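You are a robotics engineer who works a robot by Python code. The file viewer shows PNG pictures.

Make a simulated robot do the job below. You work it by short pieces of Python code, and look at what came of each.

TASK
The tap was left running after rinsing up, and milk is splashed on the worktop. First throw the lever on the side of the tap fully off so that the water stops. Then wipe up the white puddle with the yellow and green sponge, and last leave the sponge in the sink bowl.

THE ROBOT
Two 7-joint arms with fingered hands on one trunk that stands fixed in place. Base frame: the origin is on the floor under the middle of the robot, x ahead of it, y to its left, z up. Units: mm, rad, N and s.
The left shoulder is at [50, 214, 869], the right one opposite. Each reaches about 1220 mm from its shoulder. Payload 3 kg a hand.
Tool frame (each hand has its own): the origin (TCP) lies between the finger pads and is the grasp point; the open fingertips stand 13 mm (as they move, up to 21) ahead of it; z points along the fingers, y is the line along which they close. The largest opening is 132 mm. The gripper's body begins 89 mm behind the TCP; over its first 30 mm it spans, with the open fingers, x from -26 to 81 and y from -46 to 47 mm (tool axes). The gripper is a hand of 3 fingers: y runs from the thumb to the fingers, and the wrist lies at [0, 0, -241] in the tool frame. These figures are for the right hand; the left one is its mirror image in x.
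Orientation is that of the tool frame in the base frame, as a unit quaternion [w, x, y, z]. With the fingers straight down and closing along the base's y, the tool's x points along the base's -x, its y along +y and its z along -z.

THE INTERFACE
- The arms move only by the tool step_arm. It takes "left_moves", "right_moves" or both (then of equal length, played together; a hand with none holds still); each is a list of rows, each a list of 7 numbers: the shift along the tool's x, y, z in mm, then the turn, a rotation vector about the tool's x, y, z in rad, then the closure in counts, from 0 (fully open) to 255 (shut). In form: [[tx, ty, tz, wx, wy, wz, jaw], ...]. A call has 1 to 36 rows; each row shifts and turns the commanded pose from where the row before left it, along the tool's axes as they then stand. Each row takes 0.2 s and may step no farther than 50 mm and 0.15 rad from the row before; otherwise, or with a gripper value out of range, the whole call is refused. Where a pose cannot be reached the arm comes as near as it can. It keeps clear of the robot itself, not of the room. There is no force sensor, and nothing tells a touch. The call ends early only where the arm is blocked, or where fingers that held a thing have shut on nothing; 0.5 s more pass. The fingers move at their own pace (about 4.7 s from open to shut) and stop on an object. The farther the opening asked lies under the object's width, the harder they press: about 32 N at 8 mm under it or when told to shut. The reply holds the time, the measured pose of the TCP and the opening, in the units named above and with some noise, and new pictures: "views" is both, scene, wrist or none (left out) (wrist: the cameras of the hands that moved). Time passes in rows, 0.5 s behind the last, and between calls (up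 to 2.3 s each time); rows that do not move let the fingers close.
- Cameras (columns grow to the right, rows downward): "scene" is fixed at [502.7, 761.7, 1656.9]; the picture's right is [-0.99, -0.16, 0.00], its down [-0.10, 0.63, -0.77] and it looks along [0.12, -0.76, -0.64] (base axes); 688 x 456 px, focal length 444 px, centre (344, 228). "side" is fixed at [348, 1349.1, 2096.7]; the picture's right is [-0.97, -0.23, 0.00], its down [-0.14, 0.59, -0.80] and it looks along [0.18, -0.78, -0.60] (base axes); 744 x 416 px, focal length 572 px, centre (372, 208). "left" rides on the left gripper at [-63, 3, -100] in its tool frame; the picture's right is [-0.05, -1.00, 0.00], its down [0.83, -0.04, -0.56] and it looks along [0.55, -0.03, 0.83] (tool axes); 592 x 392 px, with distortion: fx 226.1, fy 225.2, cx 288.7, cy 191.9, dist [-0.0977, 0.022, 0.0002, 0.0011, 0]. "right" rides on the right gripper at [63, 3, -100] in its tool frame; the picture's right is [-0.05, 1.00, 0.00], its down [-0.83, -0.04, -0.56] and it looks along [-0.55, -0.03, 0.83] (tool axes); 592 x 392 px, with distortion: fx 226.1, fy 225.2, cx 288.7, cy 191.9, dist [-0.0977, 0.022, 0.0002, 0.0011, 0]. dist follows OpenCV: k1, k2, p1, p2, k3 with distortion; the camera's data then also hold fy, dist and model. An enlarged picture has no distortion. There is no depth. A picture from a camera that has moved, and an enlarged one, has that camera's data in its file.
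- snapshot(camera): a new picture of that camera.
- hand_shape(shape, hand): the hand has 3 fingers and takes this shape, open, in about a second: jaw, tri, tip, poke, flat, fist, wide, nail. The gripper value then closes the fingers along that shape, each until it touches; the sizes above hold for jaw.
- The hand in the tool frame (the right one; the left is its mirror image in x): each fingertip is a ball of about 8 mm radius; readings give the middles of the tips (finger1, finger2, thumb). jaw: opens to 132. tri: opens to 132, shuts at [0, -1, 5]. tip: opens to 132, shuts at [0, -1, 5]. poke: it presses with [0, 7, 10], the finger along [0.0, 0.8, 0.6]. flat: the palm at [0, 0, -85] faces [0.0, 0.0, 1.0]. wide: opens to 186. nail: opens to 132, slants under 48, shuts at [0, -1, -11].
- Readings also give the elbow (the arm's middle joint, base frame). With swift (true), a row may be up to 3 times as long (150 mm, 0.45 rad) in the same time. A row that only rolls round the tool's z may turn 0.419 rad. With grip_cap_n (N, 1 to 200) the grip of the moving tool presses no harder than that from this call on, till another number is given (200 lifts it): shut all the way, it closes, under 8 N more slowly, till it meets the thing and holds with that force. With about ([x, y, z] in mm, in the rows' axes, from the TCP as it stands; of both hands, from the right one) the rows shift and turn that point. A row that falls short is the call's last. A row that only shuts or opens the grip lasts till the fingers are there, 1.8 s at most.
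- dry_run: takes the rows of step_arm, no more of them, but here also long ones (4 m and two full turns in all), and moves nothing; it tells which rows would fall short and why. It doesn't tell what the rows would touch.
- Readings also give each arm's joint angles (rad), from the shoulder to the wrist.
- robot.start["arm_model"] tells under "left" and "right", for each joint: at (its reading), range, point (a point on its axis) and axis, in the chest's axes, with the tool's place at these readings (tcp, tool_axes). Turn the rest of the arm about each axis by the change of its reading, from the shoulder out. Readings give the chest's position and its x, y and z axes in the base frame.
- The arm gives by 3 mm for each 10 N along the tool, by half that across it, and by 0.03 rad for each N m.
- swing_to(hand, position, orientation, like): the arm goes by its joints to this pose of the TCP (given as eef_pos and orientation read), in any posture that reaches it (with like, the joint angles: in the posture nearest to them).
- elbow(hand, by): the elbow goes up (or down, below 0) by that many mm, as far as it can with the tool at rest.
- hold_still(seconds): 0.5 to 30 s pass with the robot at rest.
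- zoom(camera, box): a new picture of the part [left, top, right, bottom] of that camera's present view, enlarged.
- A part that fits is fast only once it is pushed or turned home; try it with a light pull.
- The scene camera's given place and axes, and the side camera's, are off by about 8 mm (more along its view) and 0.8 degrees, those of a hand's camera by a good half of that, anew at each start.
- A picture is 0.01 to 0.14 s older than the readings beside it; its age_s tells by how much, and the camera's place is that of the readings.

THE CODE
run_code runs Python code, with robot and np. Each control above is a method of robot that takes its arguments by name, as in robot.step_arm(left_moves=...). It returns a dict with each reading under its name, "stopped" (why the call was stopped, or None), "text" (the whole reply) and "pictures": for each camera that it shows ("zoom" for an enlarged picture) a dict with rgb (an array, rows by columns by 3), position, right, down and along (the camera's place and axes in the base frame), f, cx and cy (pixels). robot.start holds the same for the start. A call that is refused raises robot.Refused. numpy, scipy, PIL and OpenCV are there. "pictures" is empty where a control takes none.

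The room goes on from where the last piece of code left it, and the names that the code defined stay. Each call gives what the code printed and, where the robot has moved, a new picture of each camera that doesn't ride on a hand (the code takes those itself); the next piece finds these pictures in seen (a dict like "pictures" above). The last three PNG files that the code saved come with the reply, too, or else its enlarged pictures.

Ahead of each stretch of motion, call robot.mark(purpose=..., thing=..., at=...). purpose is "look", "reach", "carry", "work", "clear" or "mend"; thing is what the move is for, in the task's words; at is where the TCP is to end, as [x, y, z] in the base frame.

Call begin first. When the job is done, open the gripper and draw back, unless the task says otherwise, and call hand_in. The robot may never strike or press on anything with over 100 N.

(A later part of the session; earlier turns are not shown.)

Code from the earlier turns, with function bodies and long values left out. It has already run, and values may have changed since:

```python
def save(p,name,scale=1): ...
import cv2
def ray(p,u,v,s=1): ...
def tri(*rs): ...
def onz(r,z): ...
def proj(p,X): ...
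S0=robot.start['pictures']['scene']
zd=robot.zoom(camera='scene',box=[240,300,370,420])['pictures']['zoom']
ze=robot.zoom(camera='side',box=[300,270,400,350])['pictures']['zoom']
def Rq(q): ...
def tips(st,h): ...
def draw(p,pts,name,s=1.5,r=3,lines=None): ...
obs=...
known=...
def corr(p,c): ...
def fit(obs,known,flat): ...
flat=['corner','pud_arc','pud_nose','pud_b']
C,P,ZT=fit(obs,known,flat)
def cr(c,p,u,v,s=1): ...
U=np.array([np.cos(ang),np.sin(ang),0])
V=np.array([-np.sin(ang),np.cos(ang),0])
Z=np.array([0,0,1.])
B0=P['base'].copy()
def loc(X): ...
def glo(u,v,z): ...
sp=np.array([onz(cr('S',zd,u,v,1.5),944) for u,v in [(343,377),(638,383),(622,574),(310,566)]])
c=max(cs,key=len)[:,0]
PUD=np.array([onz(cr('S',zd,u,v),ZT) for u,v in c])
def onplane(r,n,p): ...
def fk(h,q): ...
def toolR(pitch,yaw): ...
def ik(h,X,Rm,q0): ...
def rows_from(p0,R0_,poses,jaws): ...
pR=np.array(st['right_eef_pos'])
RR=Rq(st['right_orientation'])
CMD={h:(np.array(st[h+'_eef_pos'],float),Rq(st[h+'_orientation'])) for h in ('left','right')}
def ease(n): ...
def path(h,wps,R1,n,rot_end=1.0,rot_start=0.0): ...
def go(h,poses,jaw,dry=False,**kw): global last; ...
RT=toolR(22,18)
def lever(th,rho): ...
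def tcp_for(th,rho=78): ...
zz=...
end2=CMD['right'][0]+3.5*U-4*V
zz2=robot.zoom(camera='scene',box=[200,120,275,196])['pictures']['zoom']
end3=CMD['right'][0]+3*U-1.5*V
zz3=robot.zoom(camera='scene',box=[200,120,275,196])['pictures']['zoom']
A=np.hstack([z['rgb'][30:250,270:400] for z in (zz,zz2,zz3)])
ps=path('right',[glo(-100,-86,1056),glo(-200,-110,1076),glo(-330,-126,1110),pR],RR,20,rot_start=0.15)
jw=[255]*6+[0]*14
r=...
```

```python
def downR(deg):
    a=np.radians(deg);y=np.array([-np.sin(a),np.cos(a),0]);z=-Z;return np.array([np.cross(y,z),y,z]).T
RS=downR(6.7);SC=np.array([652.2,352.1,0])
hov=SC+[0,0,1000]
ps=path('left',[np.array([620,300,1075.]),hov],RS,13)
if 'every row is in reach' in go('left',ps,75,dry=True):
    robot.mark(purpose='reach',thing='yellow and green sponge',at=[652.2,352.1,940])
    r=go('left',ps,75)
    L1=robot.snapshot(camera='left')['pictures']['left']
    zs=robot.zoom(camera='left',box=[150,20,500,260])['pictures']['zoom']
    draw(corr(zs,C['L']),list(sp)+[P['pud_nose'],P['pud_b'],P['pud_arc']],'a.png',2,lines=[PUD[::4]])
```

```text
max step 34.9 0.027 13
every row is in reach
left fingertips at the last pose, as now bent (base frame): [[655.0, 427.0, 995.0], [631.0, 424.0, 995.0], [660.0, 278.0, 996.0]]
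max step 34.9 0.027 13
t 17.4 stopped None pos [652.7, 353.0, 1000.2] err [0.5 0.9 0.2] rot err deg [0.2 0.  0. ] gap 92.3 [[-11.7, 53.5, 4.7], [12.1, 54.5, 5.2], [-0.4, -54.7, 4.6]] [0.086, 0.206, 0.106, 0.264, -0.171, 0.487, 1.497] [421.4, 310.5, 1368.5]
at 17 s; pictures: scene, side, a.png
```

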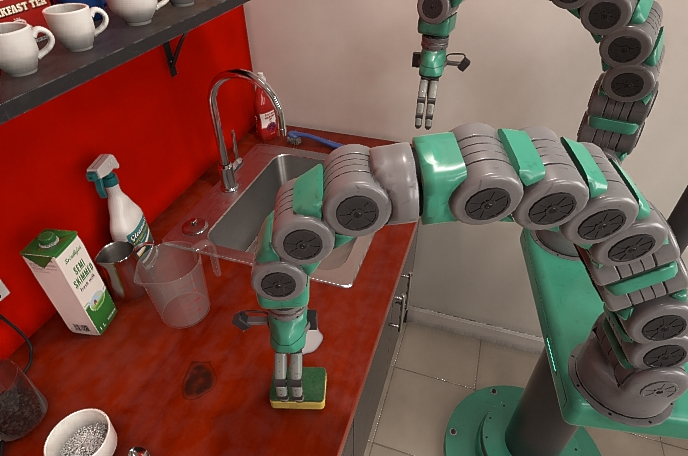

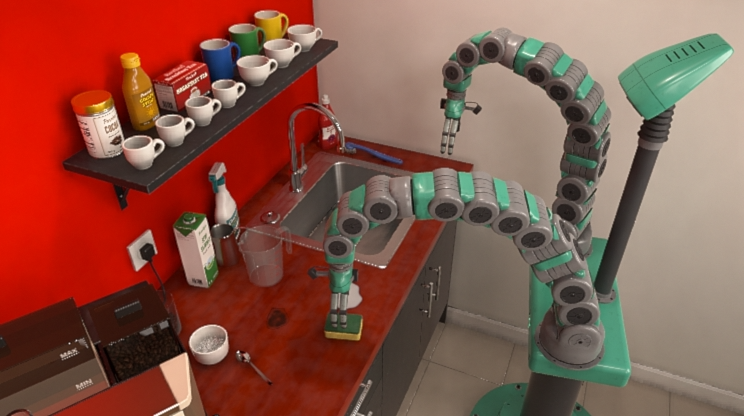

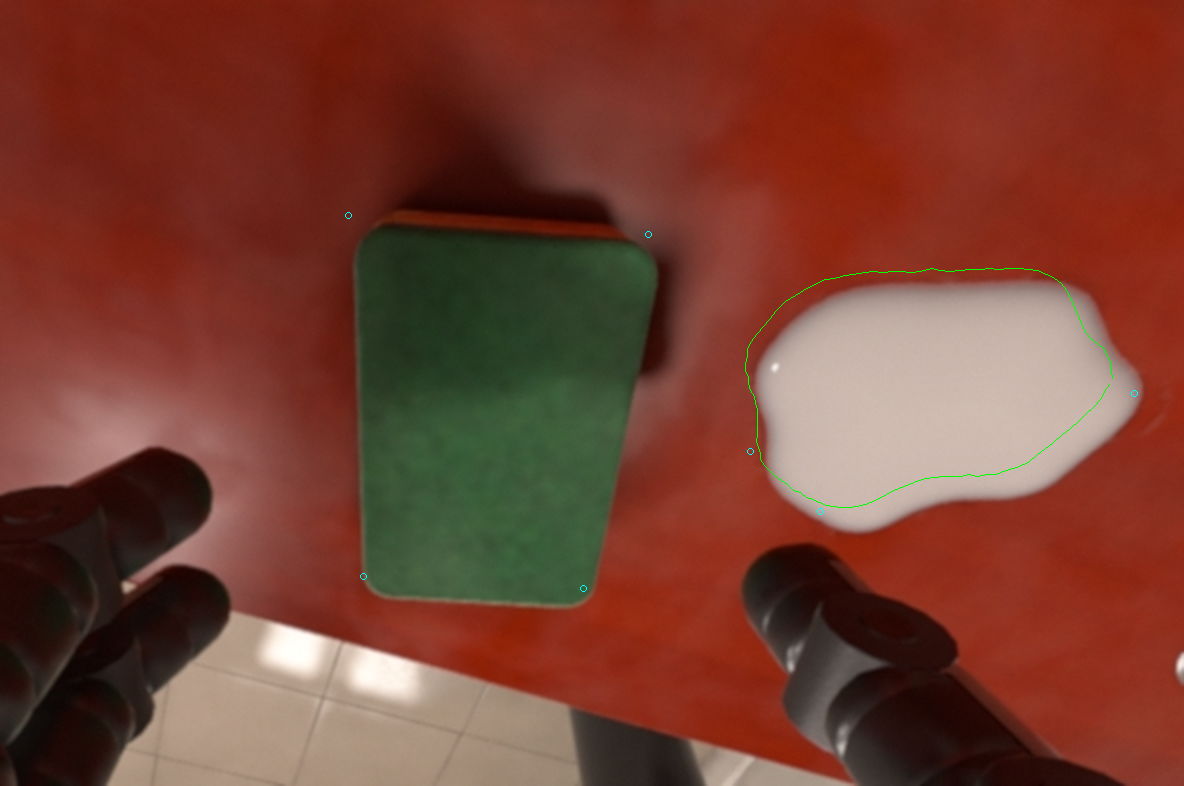

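```python
TL1=tips(r,'left')
obs['pud_arc'].append(('L',zs,1168,405,2,8))
obs['k0']=[('S',zd,343,377,1.5,3),('D',ze,388,327,1.5,3),('L',zs,662,241,2,3)]
obs['k1']=[('S',zd,638,383,1.5,3),('D',ze,657,348,1.5,3),('L',zs,591,607,2,3)]
obs['k2']=[('S',zd,622,574,1.5,3),('D',ze,634,493,1.5,3),('L',zs,366,595,2,3)]
obs['k3']=[('S',zd,310,566,1.5,3),('D',ze,354,467,1.5,3),('L',zs,355,222,2,3)]
known+=[('L',zs,172,490,2,6,TL1[0]),('L',zs,194,602,2,6,TL1[1]),('L',zs,785,587,2,6,TL1[2])]
print([proj(zs,X)*2 for X in TL1])
C,P,ZT=fit(obs,known,flat)
K=np.array([P['k%d'%i] for i in range(4)]);print(K.mean(0),np.linalg.norm(K-np.roll(K,1,0),axis=1),np.degrees(np.arctan2(*(K[0]-K[1]+K[3]-K[2])[[1,0]])))
PUD=np.array([onz(cr('S',zd,u,v),ZT) for u,v in c]);print(PUD.min(0),PUD.max(0))
draw(corr(zs,C['L']),list(K)+list(TL1),'a.png',2,lines=[PUD[::4]])
```

```text
[array([171.8, 457. ]), array([191.6, 569.3]), array([770.4, 542.2])]
cost 15.345457833143607 79 top 910.2556275971809 1.5499784245856565
tip [ 944.2 -310.2 1059.7] [1.7 2.2 2. ]
root [ 981.4 -311.2  977.9] [2.8 3.  2.9]
collar [ 999.6 -253.5  996.2] [2.1 2.6 2.5]
base [ 999.4 -253.4  915.5] [2.4 2.9 2.9]
spout [ 812.3 -218.4 1117.1] [2.5 2.7 2.3]
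drain [ 797.3 -218.7  742. ] [2.5 2.9 3.6]
corner [ 384.  -572.1  910.3] [1.6 3.4 1.6]
pud_arc [684.6 159.5 910.3] [1.3 1.8 1.6]
pud_nose [631.1 233.6 910.3] [1.1 1.3 1.6]
pud_b [647.4 264.4 910.1] [1.1 1.4 1.6]
sp_c1 [611.5 315.  941.8] [1.1 1.4 1.8]
sp_c2 [605.3 374.8 940.5] [1.2 1.4 1.9]
k0 [703.9 324.1 942. ] [0.8 1.2 2.5]
k1 [609.6 313.3 943.1] [1.  1.1 1.7]
k2 [602.3 377.3 942.3] [1.  0.9 1.5]
k3 [696.6 387.7 941.8] [0.8 0.8 1.8]
S [-1.7  1.   3.4] [0.07, 0.38, 0.98]
D [ 3.9 -2.2 -2.2] [0.26, 0.11, 0.07]
L [-1.2 -6.2  3.1] [0.14, -0.17, -0.23]
R [-0.7  1.2  8.1] [0.08, -0.28, 0.26]
[653.1 350.6 942.3] [64.  94.9 64.5 94.8] 6.389574953194951
[633.2 168.7 910.3] [710.1 278.4 910.3]
at 17 s; pictures: a.png
```

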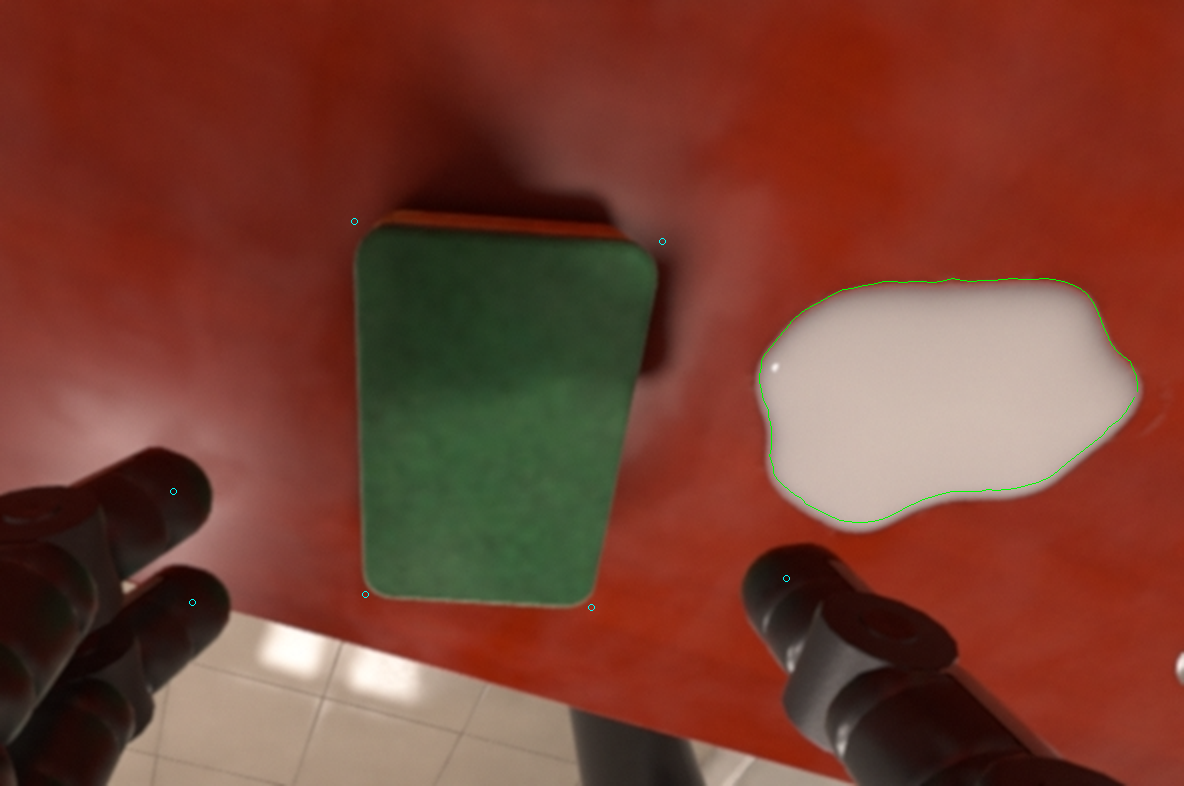

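```python
G=np.array([652.8,350.2,933.]);RS=downR(6.4)
robot.mark(purpose='reach',thing='yellow and green sponge',at=G.tolist())
ps=path('left',[G],RS,6)
r=go('left',ps+[ps[-1]],[75,80,90,95,100,100,160],grip_cap_n=25)
zs2=robot.zoom(camera='left',box=[150,20,500,260])['pictures']['zoom']
draw(corr(zs2,C['L']),list(K)+list(tips(r,'left')),'a.png',2)
zt=robot.zoom(camera='side',box=[300,270,400,350])['pictures']['zoom'];draw(corr(zt,C['D']),list(K),'b.png')
```

```text
max step 16.1 0.001 7
t 20.4 stopped None pos [652.7, 347.4, 933.7] err [-0.1 -2.8  0.7] rot err deg [0.2 0.2 0.1] gap 36.2 [[-12.2, 23.8, 4.0], [12.2, 24.5, 3.5], [0.1, -23.2, 2.7]] [0.096, 0.216, 0.105, 0.307, -0.171, 0.421, 1.511] [434.1, 310.8, 1337.2]
at 21 s; pictures: scene, side, a.png, b.png
```

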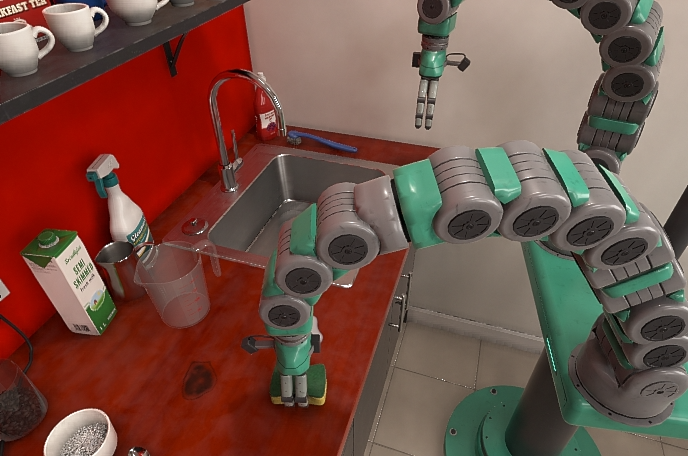

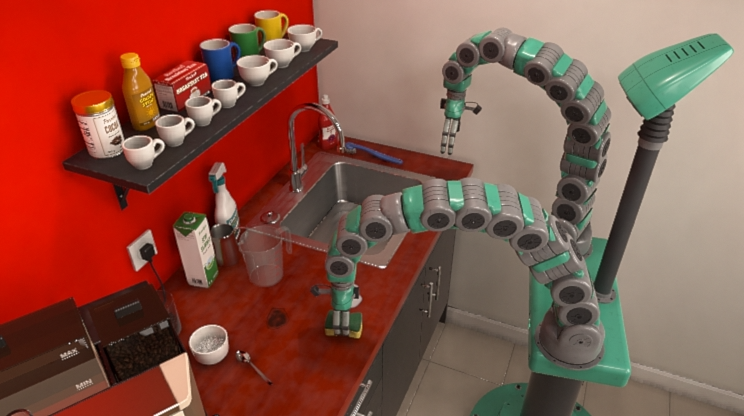

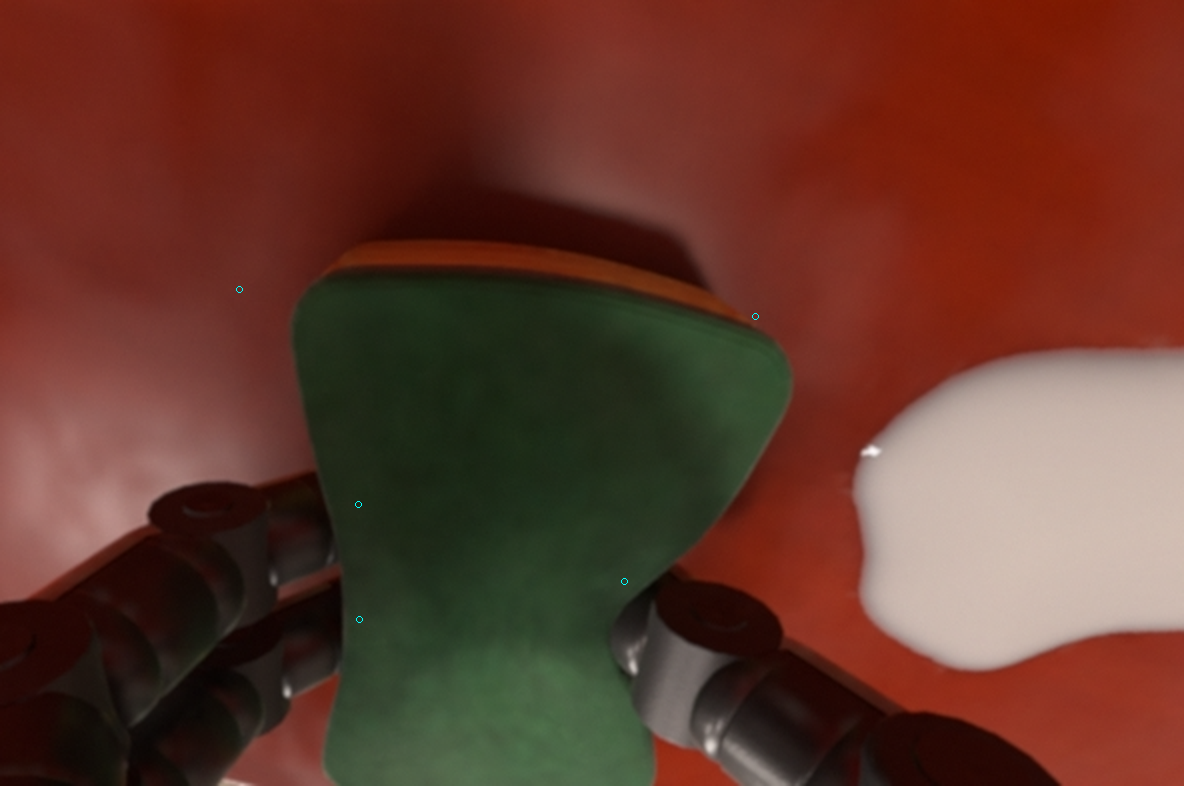

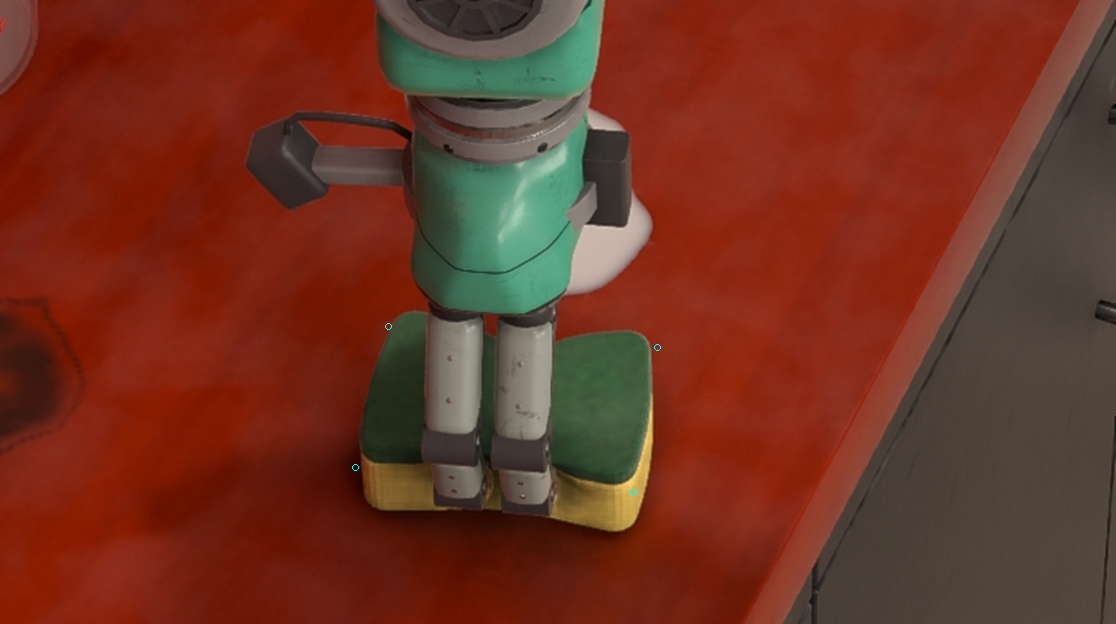

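```python
PL=np.array([loc(p) for p in PUD]);print(PL.min(0),PL.max(0),loc(G))
print('rim',[loc(onz(cr('S',S0,u,v),ZT)) for u,v in [(345,288),(300,277),(250,265)]])
uc=(PL[:,0].min()+PL[:,0].max())/2-0.5;g=loc(G)
vs=np.arange(g[1]-2,PL[:,1].min()-24,-9.)
ps=[(glo(g[0],g[1],931),RS),(glo(g[0],g[1],929.5),RS)]
for i,v in enumerate(vs): ps.append((glo(g[0]+(uc-g[0])*min(1,(i+1)/3),v,929),RS))
print(loc(ps[-1][0]))
if 'every row is in reach' in go('left',ps,160,dry=True):
    robot.mark(purpose='work',thing='white puddle',at=ps[-1][0].tolist())
    r=go('left',ps,160,views='wrist')
    draw(corr(r['pictures']['left'],C['L']),PUD[::20],'a.png',2,r=1)
    zt=robot.zoom(camera='side',box=[300,250,400,340])['pictures']['zoom'];draw(corr(zt,C['D']),PUD[::20],'b.png',r=1)
    zu=robot.zoom(camera='scene',box=[240,280,370,400])['pictures']['zoom'];draw(corr(zu,C['S']),PUD[::20],'c.png',r=1)
```

```text
[-445.5  356.8  910.3] [-365.8  464.3  910.3] [-447.4  530.5  933. ]
rim [array([-444.3,  264. ,  910.3]), array([-334.6,  264.1,  910.3]), array([-205.6,  264.9,  910.3])]
[-406.2  339.5  929. ]
max step 16.4 0.0 24
every row is in reach
left fingertips at the last pose, as now bent (base frame): [[667.0, 183.0, 922.0], [643.0, 181.0, 923.0], [661.0, 126.0, 925.0]]
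max step 16.4 0.0 24
t 26.1 stopped None pos [659.9, 154.8, 929.6] err [ 0.6 -0.1  0.6] rot err deg [-0.1 -0.1 -0. ] gap 42.5 [[-12.0, 30.3, 5.2], [12.1, 29.5, 6.5], [0.3, -31.5, 4.1]] [-0.091, 0.215, -0.005, 0.319, 0.007, 0.407, 1.777] [440.9, 176.9, 1340.0]
at 26 s; pictures: scene, side, a.png, b.png, c.png
```

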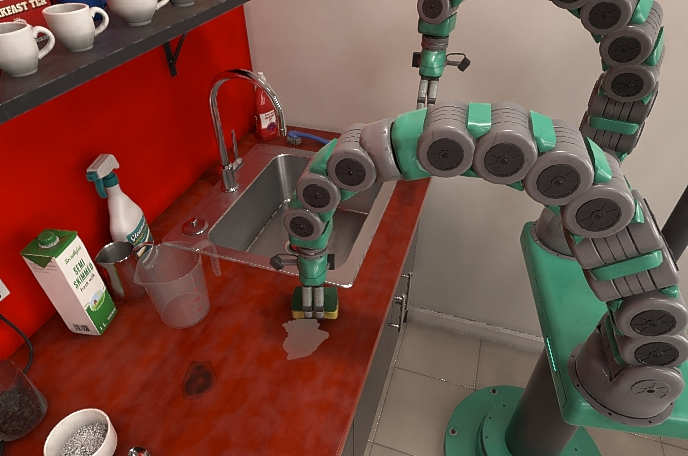

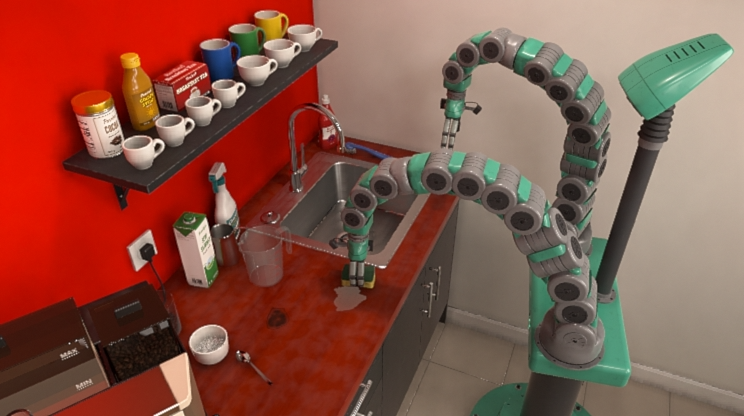

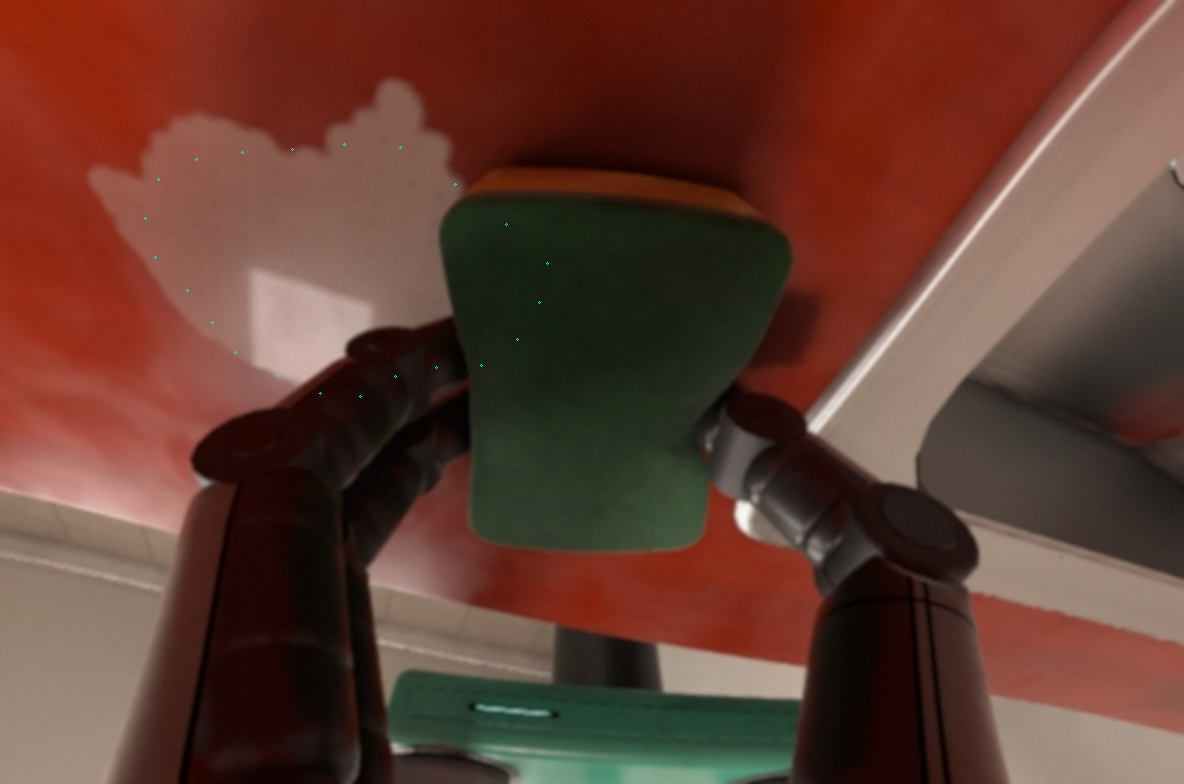

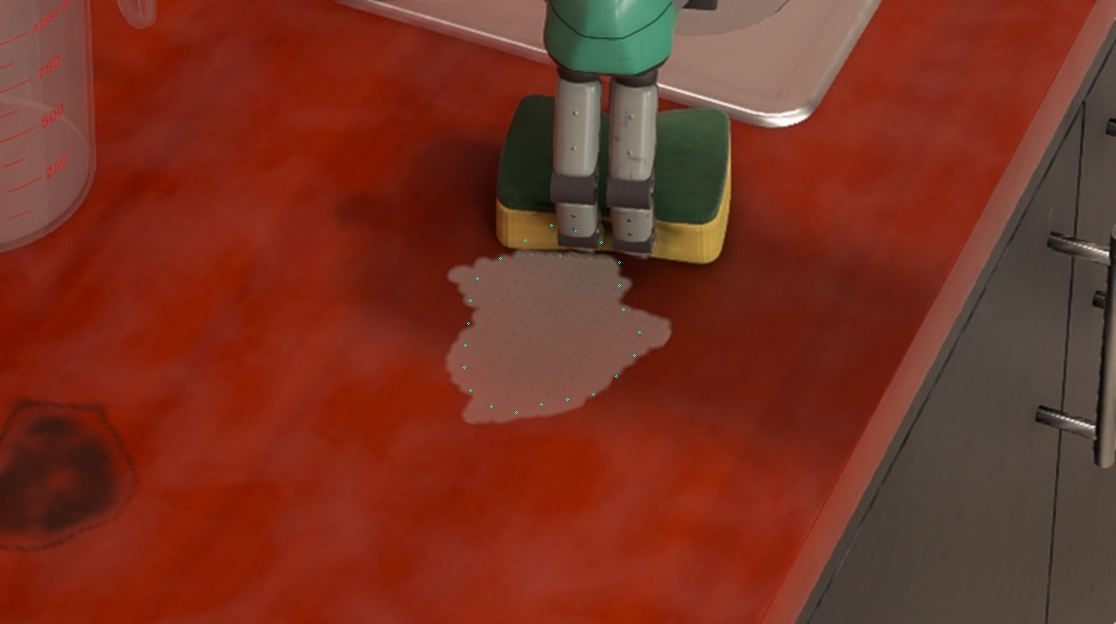

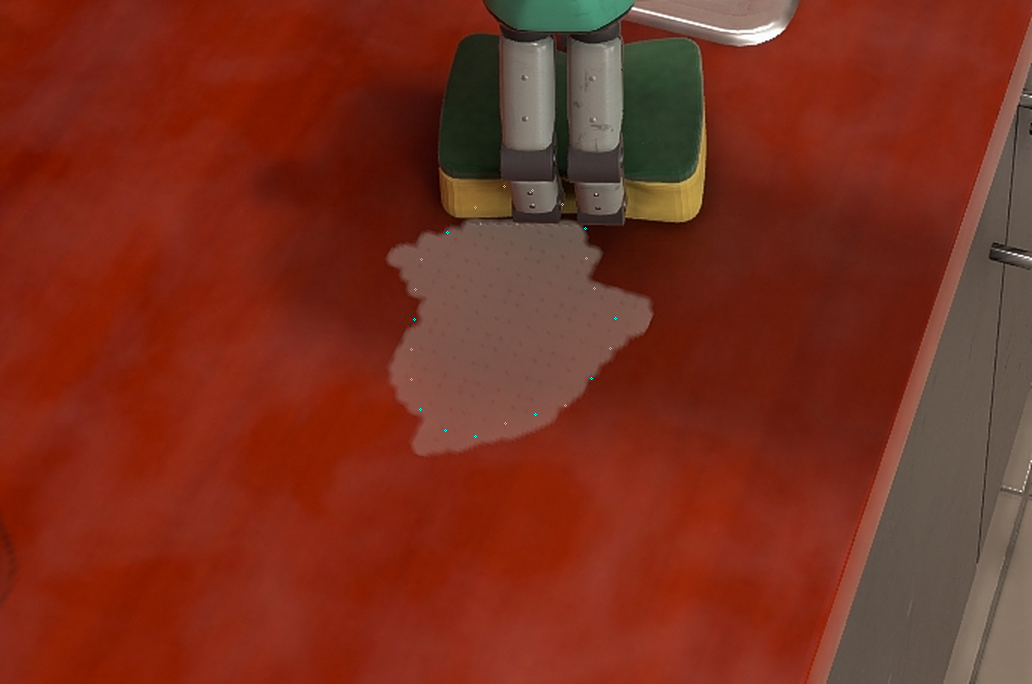

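```python
Lw=r['pictures']['left']
for n,a_,b_,c_ in [('k0',(458,32),(520,93),(803,228)),('k1',(702,36),(731,107),(700,552)),('k2',(697,184),(719,226),(470,545)),('k3',(436,177),(493,205),(434,196))]:
    print(n,tri(cr('S',zu,*a_,1.5),cr('D',zt,*b_,1.5),cr('L',Lw,*c_,2)))
def film(p,cam,thr=0.5):
    # top-down rectified view in local coords
    us=np.arange(-520,-290,0.5);vs=np.arange(260,580,0.5)
    UU,VV=np.meshgrid(us,vs);X=B0+UU[...,None]*U+VV[...,None]*V+ZT*Z
    q=corr(p,C[cam]);uv=proj(q,X.reshape(-1,3)).reshape(2,*UU.shape).astype(np.float32)
    im=cv2.remap(p['rgb'].astype(np.uint8),uv[0],uv[1],cv2.INTER_LINEAR)
    im=np.ascontiguousarray(im[:,::-1])
    for u in range(-500,-290,50): x=int((us[-1]-u)*2);cv2.line(im,(x,0),(x,12),(255,255,0));cv2.putText(im,str(u),(x-20,26),0,.4,(255,255,0))
    for v in range(300,580,50): y=int((v-260)*2);cv2.line(im,(0,y),(12,y),(255,255,0));cv2.putText(im,str(v),(14,y+4),0,.4,(255,255,0))
    return im
save({'rgb':np.hstack([film(zu,'S'),film(zt,'D')])},'a.png')
print([loc(onz(cr('S',zu,u,v,1.5),ZT)) for u,v in [(387,257),(389,370),(418,455),(653,312),(520,222)]])
zv=robot.zoom(camera='side',box=[330,255,390,300])['pictures']['zoom'];save(zv,'b.png',1.5)
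```

```text
k0 (array([712.7, 124. , 941.3]), array([0.3, 0.3, 0.1]))
k1 (array([620.7, 114.1, 942.9]), array([0.4, 0.4, 0.1]))
k2 (array([610.6, 182. , 940. ]), array([1. , 1. , 1.8]))
k3 (array([705.9, 191.1, 938.3]), array([0.4, 0.3, 0.3]))
[array([-353.7,  402.6,  910.3]), array([-375. ,  447. ,  910.3]), array([-398.7,  475.2,  910.3]), array([-454.1,  395. ,  910.3]), array([-393.7,  372.6,  910.3])]
at 26 s; pictures: a.png, b.png
```

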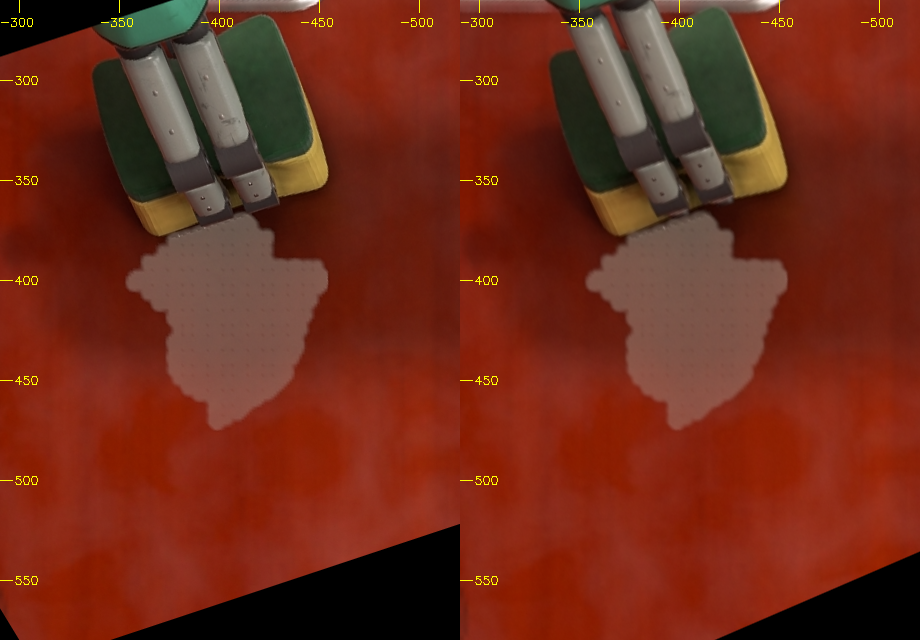

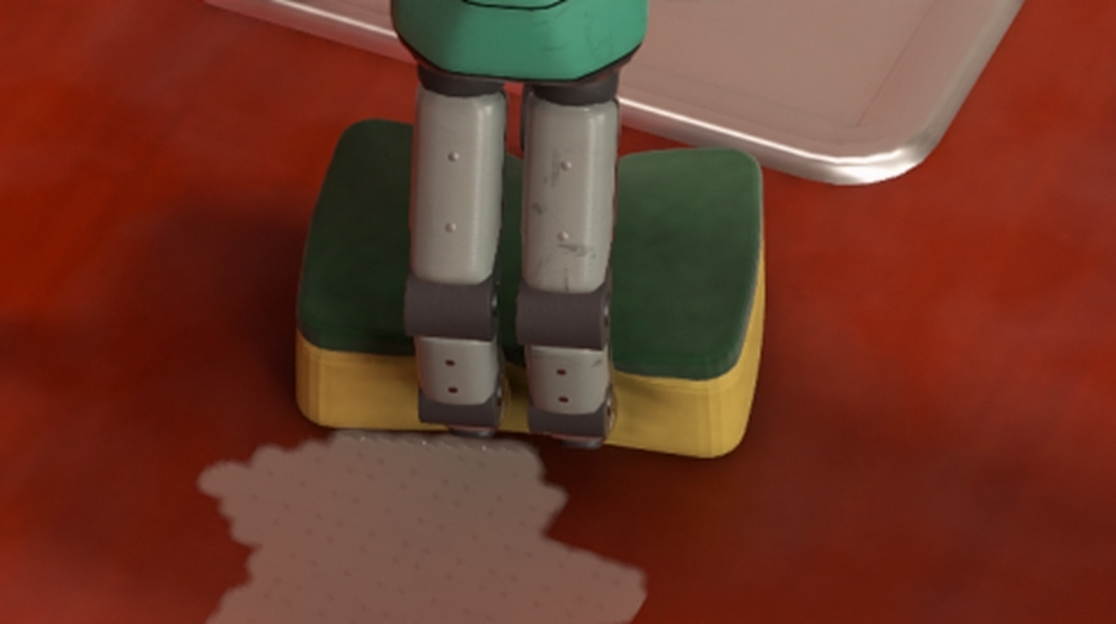

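```python
g=loc(CMD['left'][0])
ps=[(glo(-400,g[1]+2,927.5),RS),(glo(-394,g[1]+7,926.5),RS)]+[(glo(-391,v,926.5),RS) for v in np.arange(g[1]+15,512,9.)]
robot.mark(purpose='work',thing='white puddle',at=ps[-1][0].tolist())
r=go('left',ps,160,views='wrist')
def look():
    global zt,zu,Lw
    Lw=robot.snapshot(camera='left')['pictures']['left']
    draw(corr(Lw,C['L']),PUD[::20],'a.png',2,r=1)
    zt=robot.zoom(camera='side',box=[300,250,400,340])['pictures']['zoom'];draw(corr(zt,C['D']),[],'b.png',r=1)
    zu=robot.zoom(camera='scene',box=[240,280,370,400])['pictures']['zoom'];draw(corr(zu,C['S']),[],'c.png',r=1)
look()
```

```text
max step 9.0 0.0 20
t 30.5 stopped None pos [703.8, 313.8, 927.6] err [-0.4 -3.7  1.1] rot err deg [0.2 0.2 0.1] gap 41.6 [[-12.4, 28.4, 5.9], [12.5, 28.5, 5.3], [0.1, -32.8, 4.7]] [0.063, 0.264, 0.07, 0.248, -0.096, 0.454, 1.539] [476.4, 284.9, 1313.9]
at 30 s; pictures: scene, side, a.png, b.png, c.png
```

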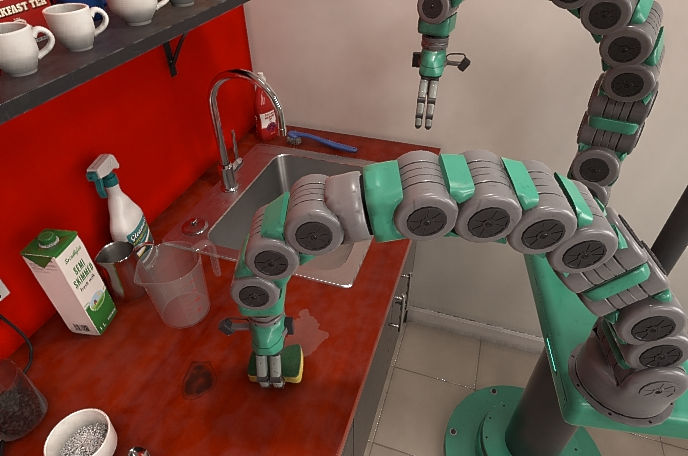

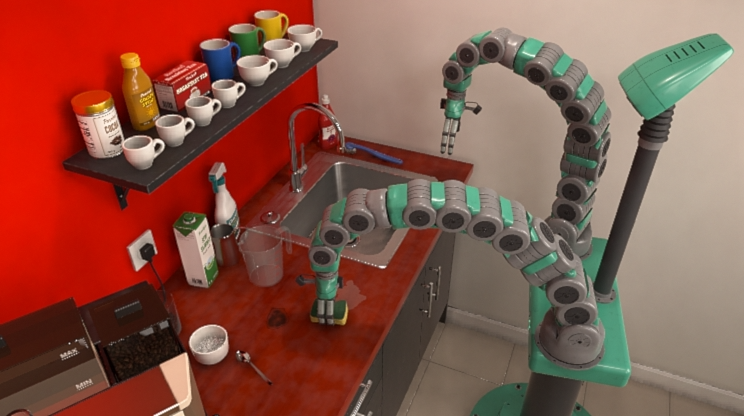

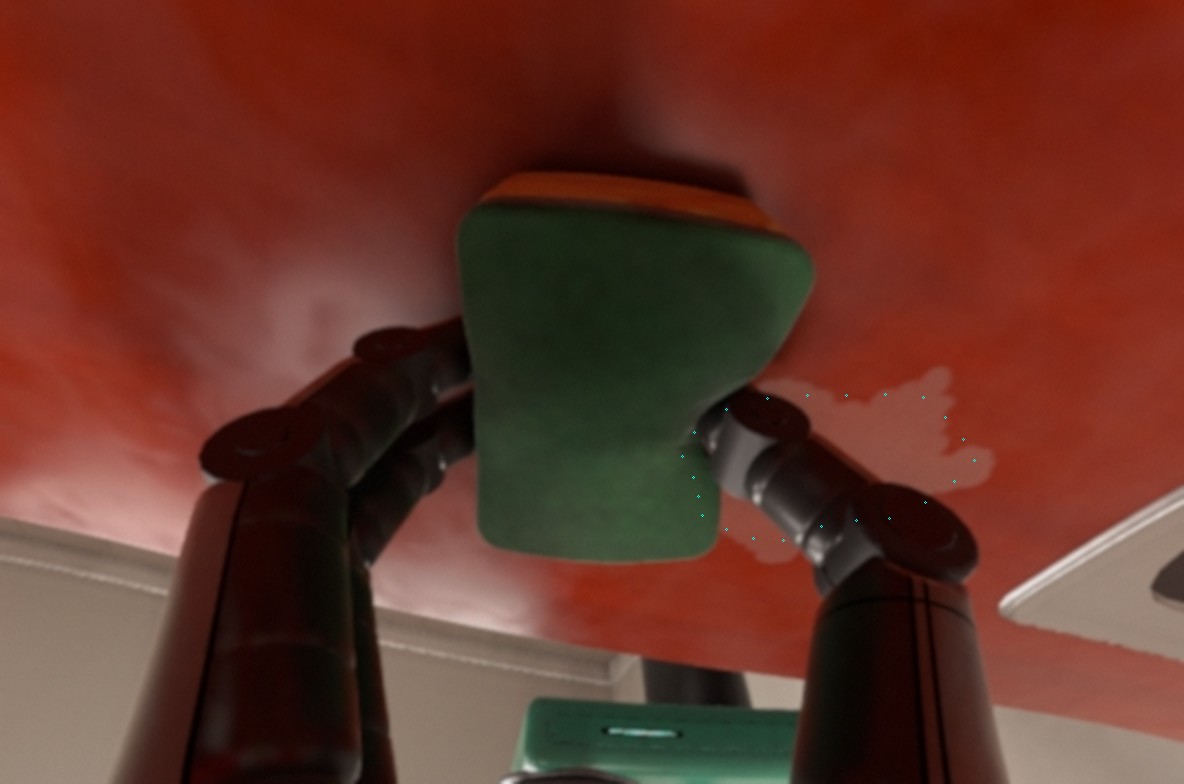

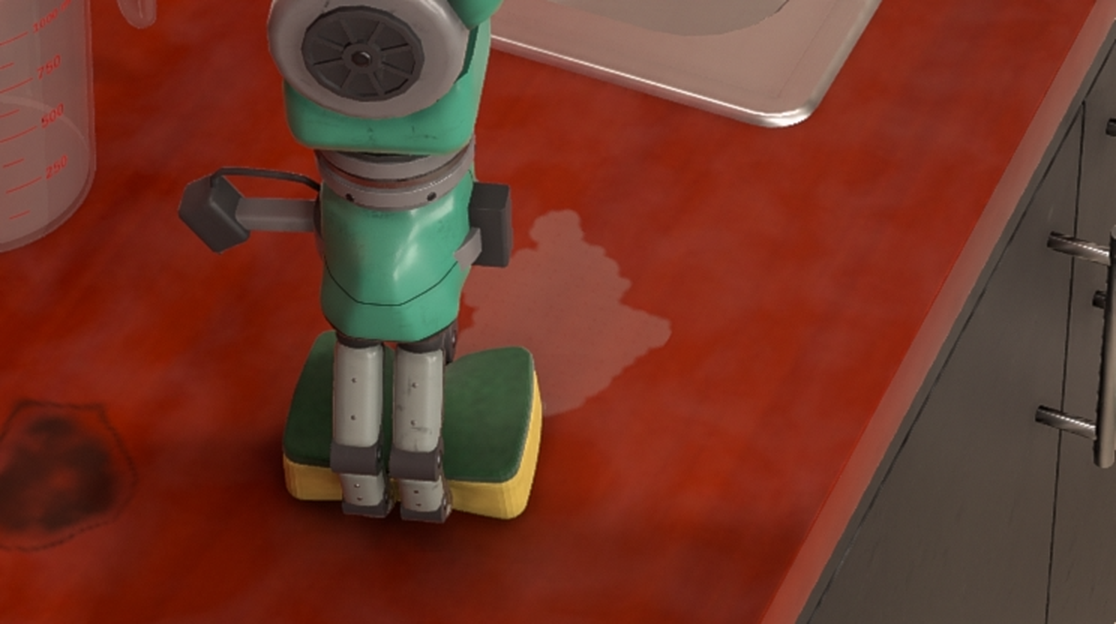

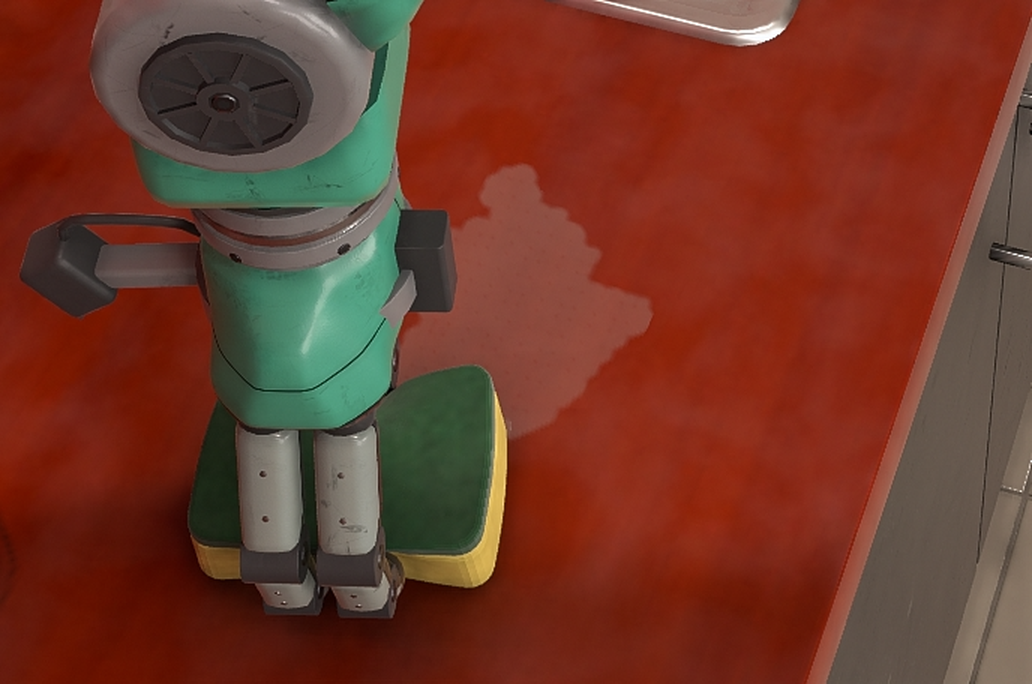

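```python
F2=film(zu,'S')
g=loc(CMD['left'][0])
ps=[(glo(-398,g[1]-1,926.5),RS),(glo(-406,g[1]-5,926.5),RS),(glo(-412,g[1]-12,926.5),RS)]+[(glo(-416,v,926.5),RS) for v in np.arange(g[1]-20,322,-9.)]
print(loc(ps[-1][0]))
robot.mark(purpose='work',thing='white puddle',at=ps[-1][0].tolist())
r=go('left',ps,160)
look()
```

```text
[-416.   325.5  926.5]
max step 9.2 0.0 22
t 35.2 stopped None pos [644.8, 142.3, 927.1] err [-2.4 -0.6  0.6] rot err deg [-0.1  0.1  0.1] gap 40.8 [[-11.8, 28.9, 6.2], [11.2, 30.4, 5.4], [-0.2, -30.5, 4.9]] [-0.129, 0.204, 0.009, 0.335, -0.017, 0.396, 1.808] [431.4, 169.2, 1346.6]
at 35 s; pictures: scene, side, a.png, b.png, c.png
```

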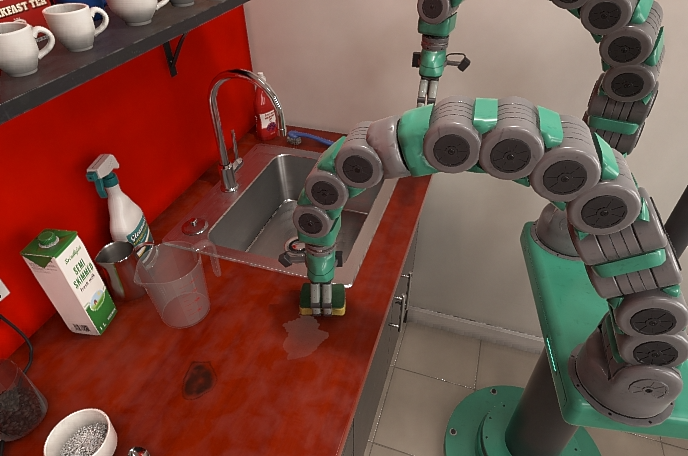

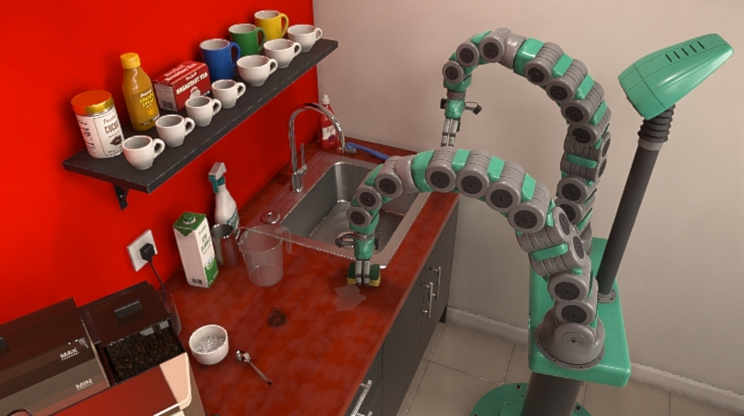

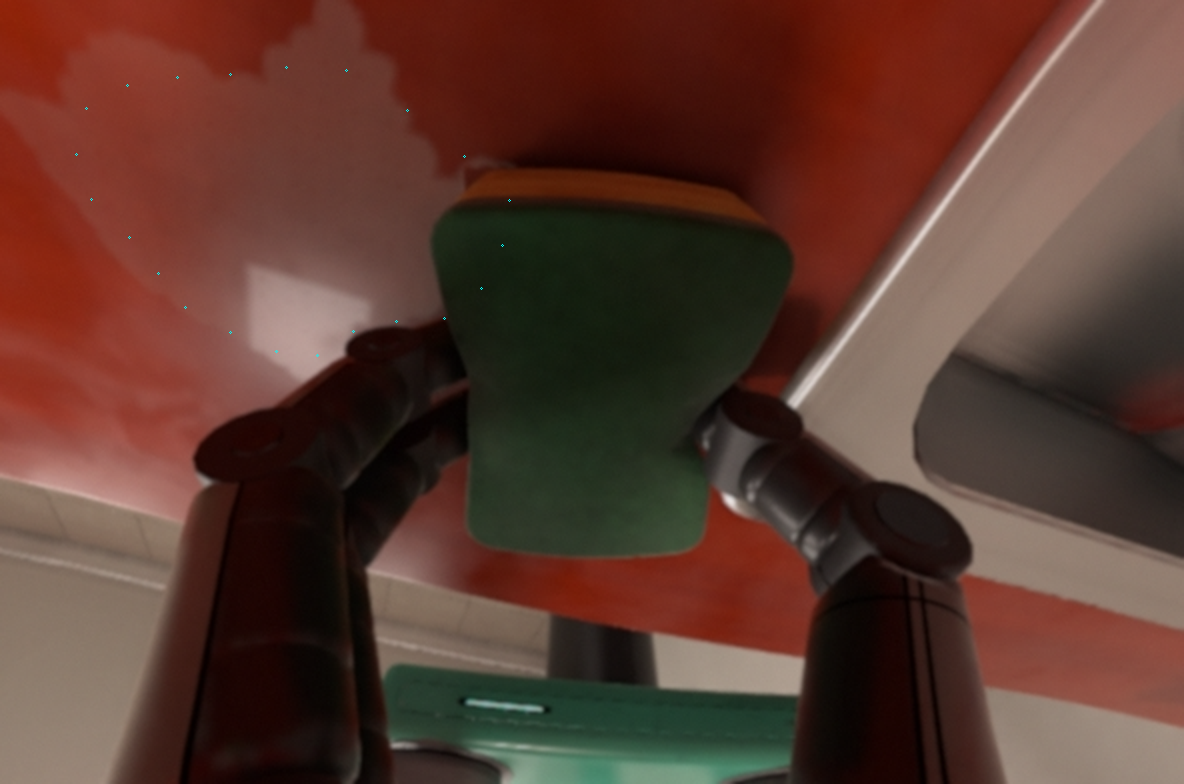

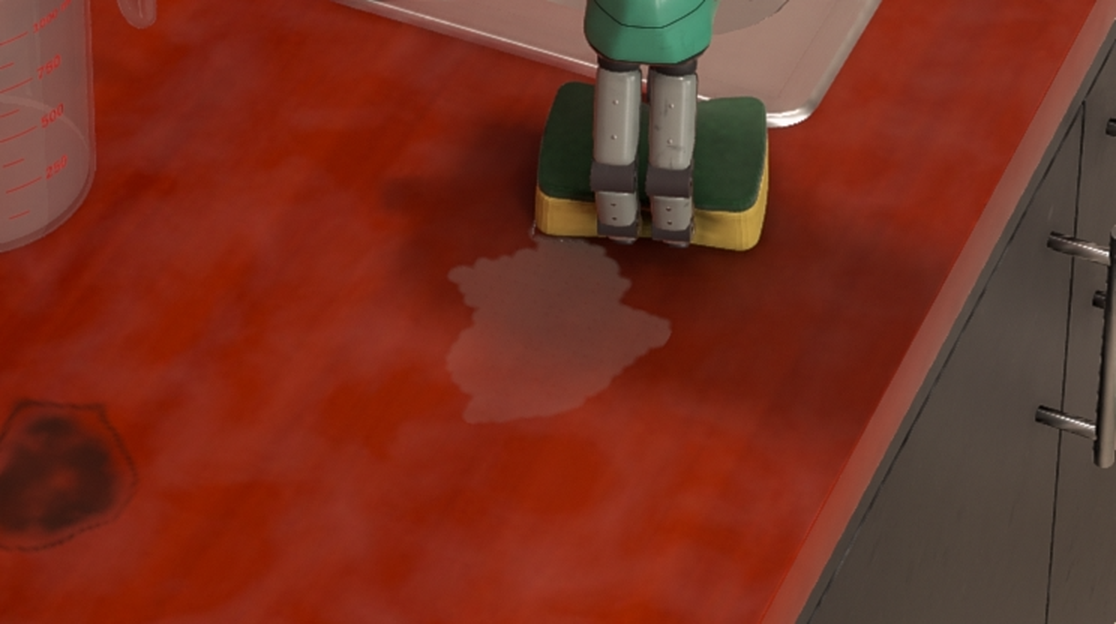

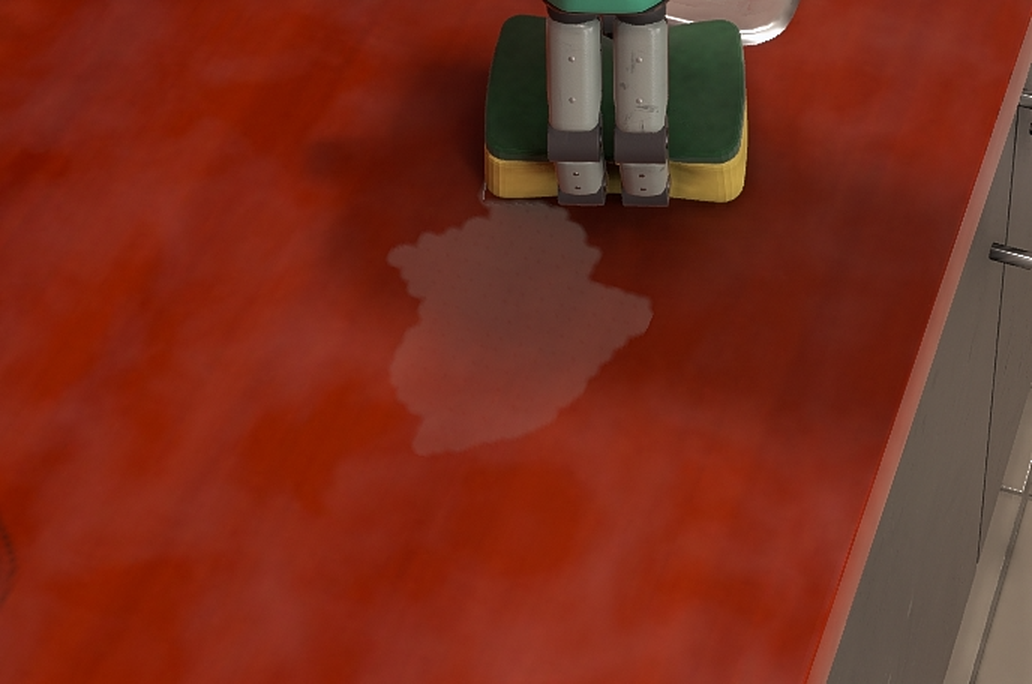

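```python
F3=film(zu,'S');F0=film(zd,'S')
def val(F,u,v,k=6):
    x=int((-290.5-u)*2);y=int((v-260)*2);return F[y-k:y+k,x-k:x+k].reshape(-1,3).mean(0)
for u,v in [(-447,397),(-447,382),(-460,400),(-420,385),(-435,378),(-410,410),(-430,440),(-447,445),(-400,375),(-362,400),(-345,400)]:
    print(u,v,val(F0,u,v),val(F2,u,v),val(F3,u,v))
A=np.hstack([np.clip(cv2.GaussianBlur(F[...,2].astype(float),(0,0),1)*3,0,255) for F in (F0,F2,F3)])
save({'rgb':np.dstack([A]*3)},'a.png')
zw=robot.zoom(camera='scene',box=[275,305,340,365])['pictures']['zoom'];save(zw,'b.png',1.5)
```

```text
-447 397 [119.3  28.3   7.5] [145.5  73.5  59.8] [105.   53.4  43.5]
-447 382 [108.6  31.5  17.6] [138.8  41.9  23.8] [83.2 20.7  7.8]
-460 400 [118.5  30.3  11.1] [140.6  37.   13.5] [99.7 23.6  6.5]
-420 385 [185.7 170.5 164.2] [142.8  75.6  62.2] [93.3 52.9 44.1]
-435 378 [120.   36.   19.5] [140.6  43.1  23.6] [79.1 20.1  7.3]
-410 410 [198.5 182.9 173.6] [138.7  73.   61. ] [101.9  53.1  44.2]
-430 440 [191.  175.1 168.6] [142.3  72.1  58.5] [128.9  57.   44.6]
-447 445 [142.5  46.   28.2] [140.6  46.1  28.4] [134.   41.5  23.9]
-400 375 [195.5 179.3 171.2] [141.2  77.2  65.2] [90.  54.4 46.1]
-362 400 [132.7  35.3  16.6] [48.8 45.  42.7] [107.   53.2  43.5]
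-345 400 [139.9  34.   10.6] [140.8 179.9 160.4] [100.2  21.9   6. ]
at 35 s; pictures: a.png, b.png
```

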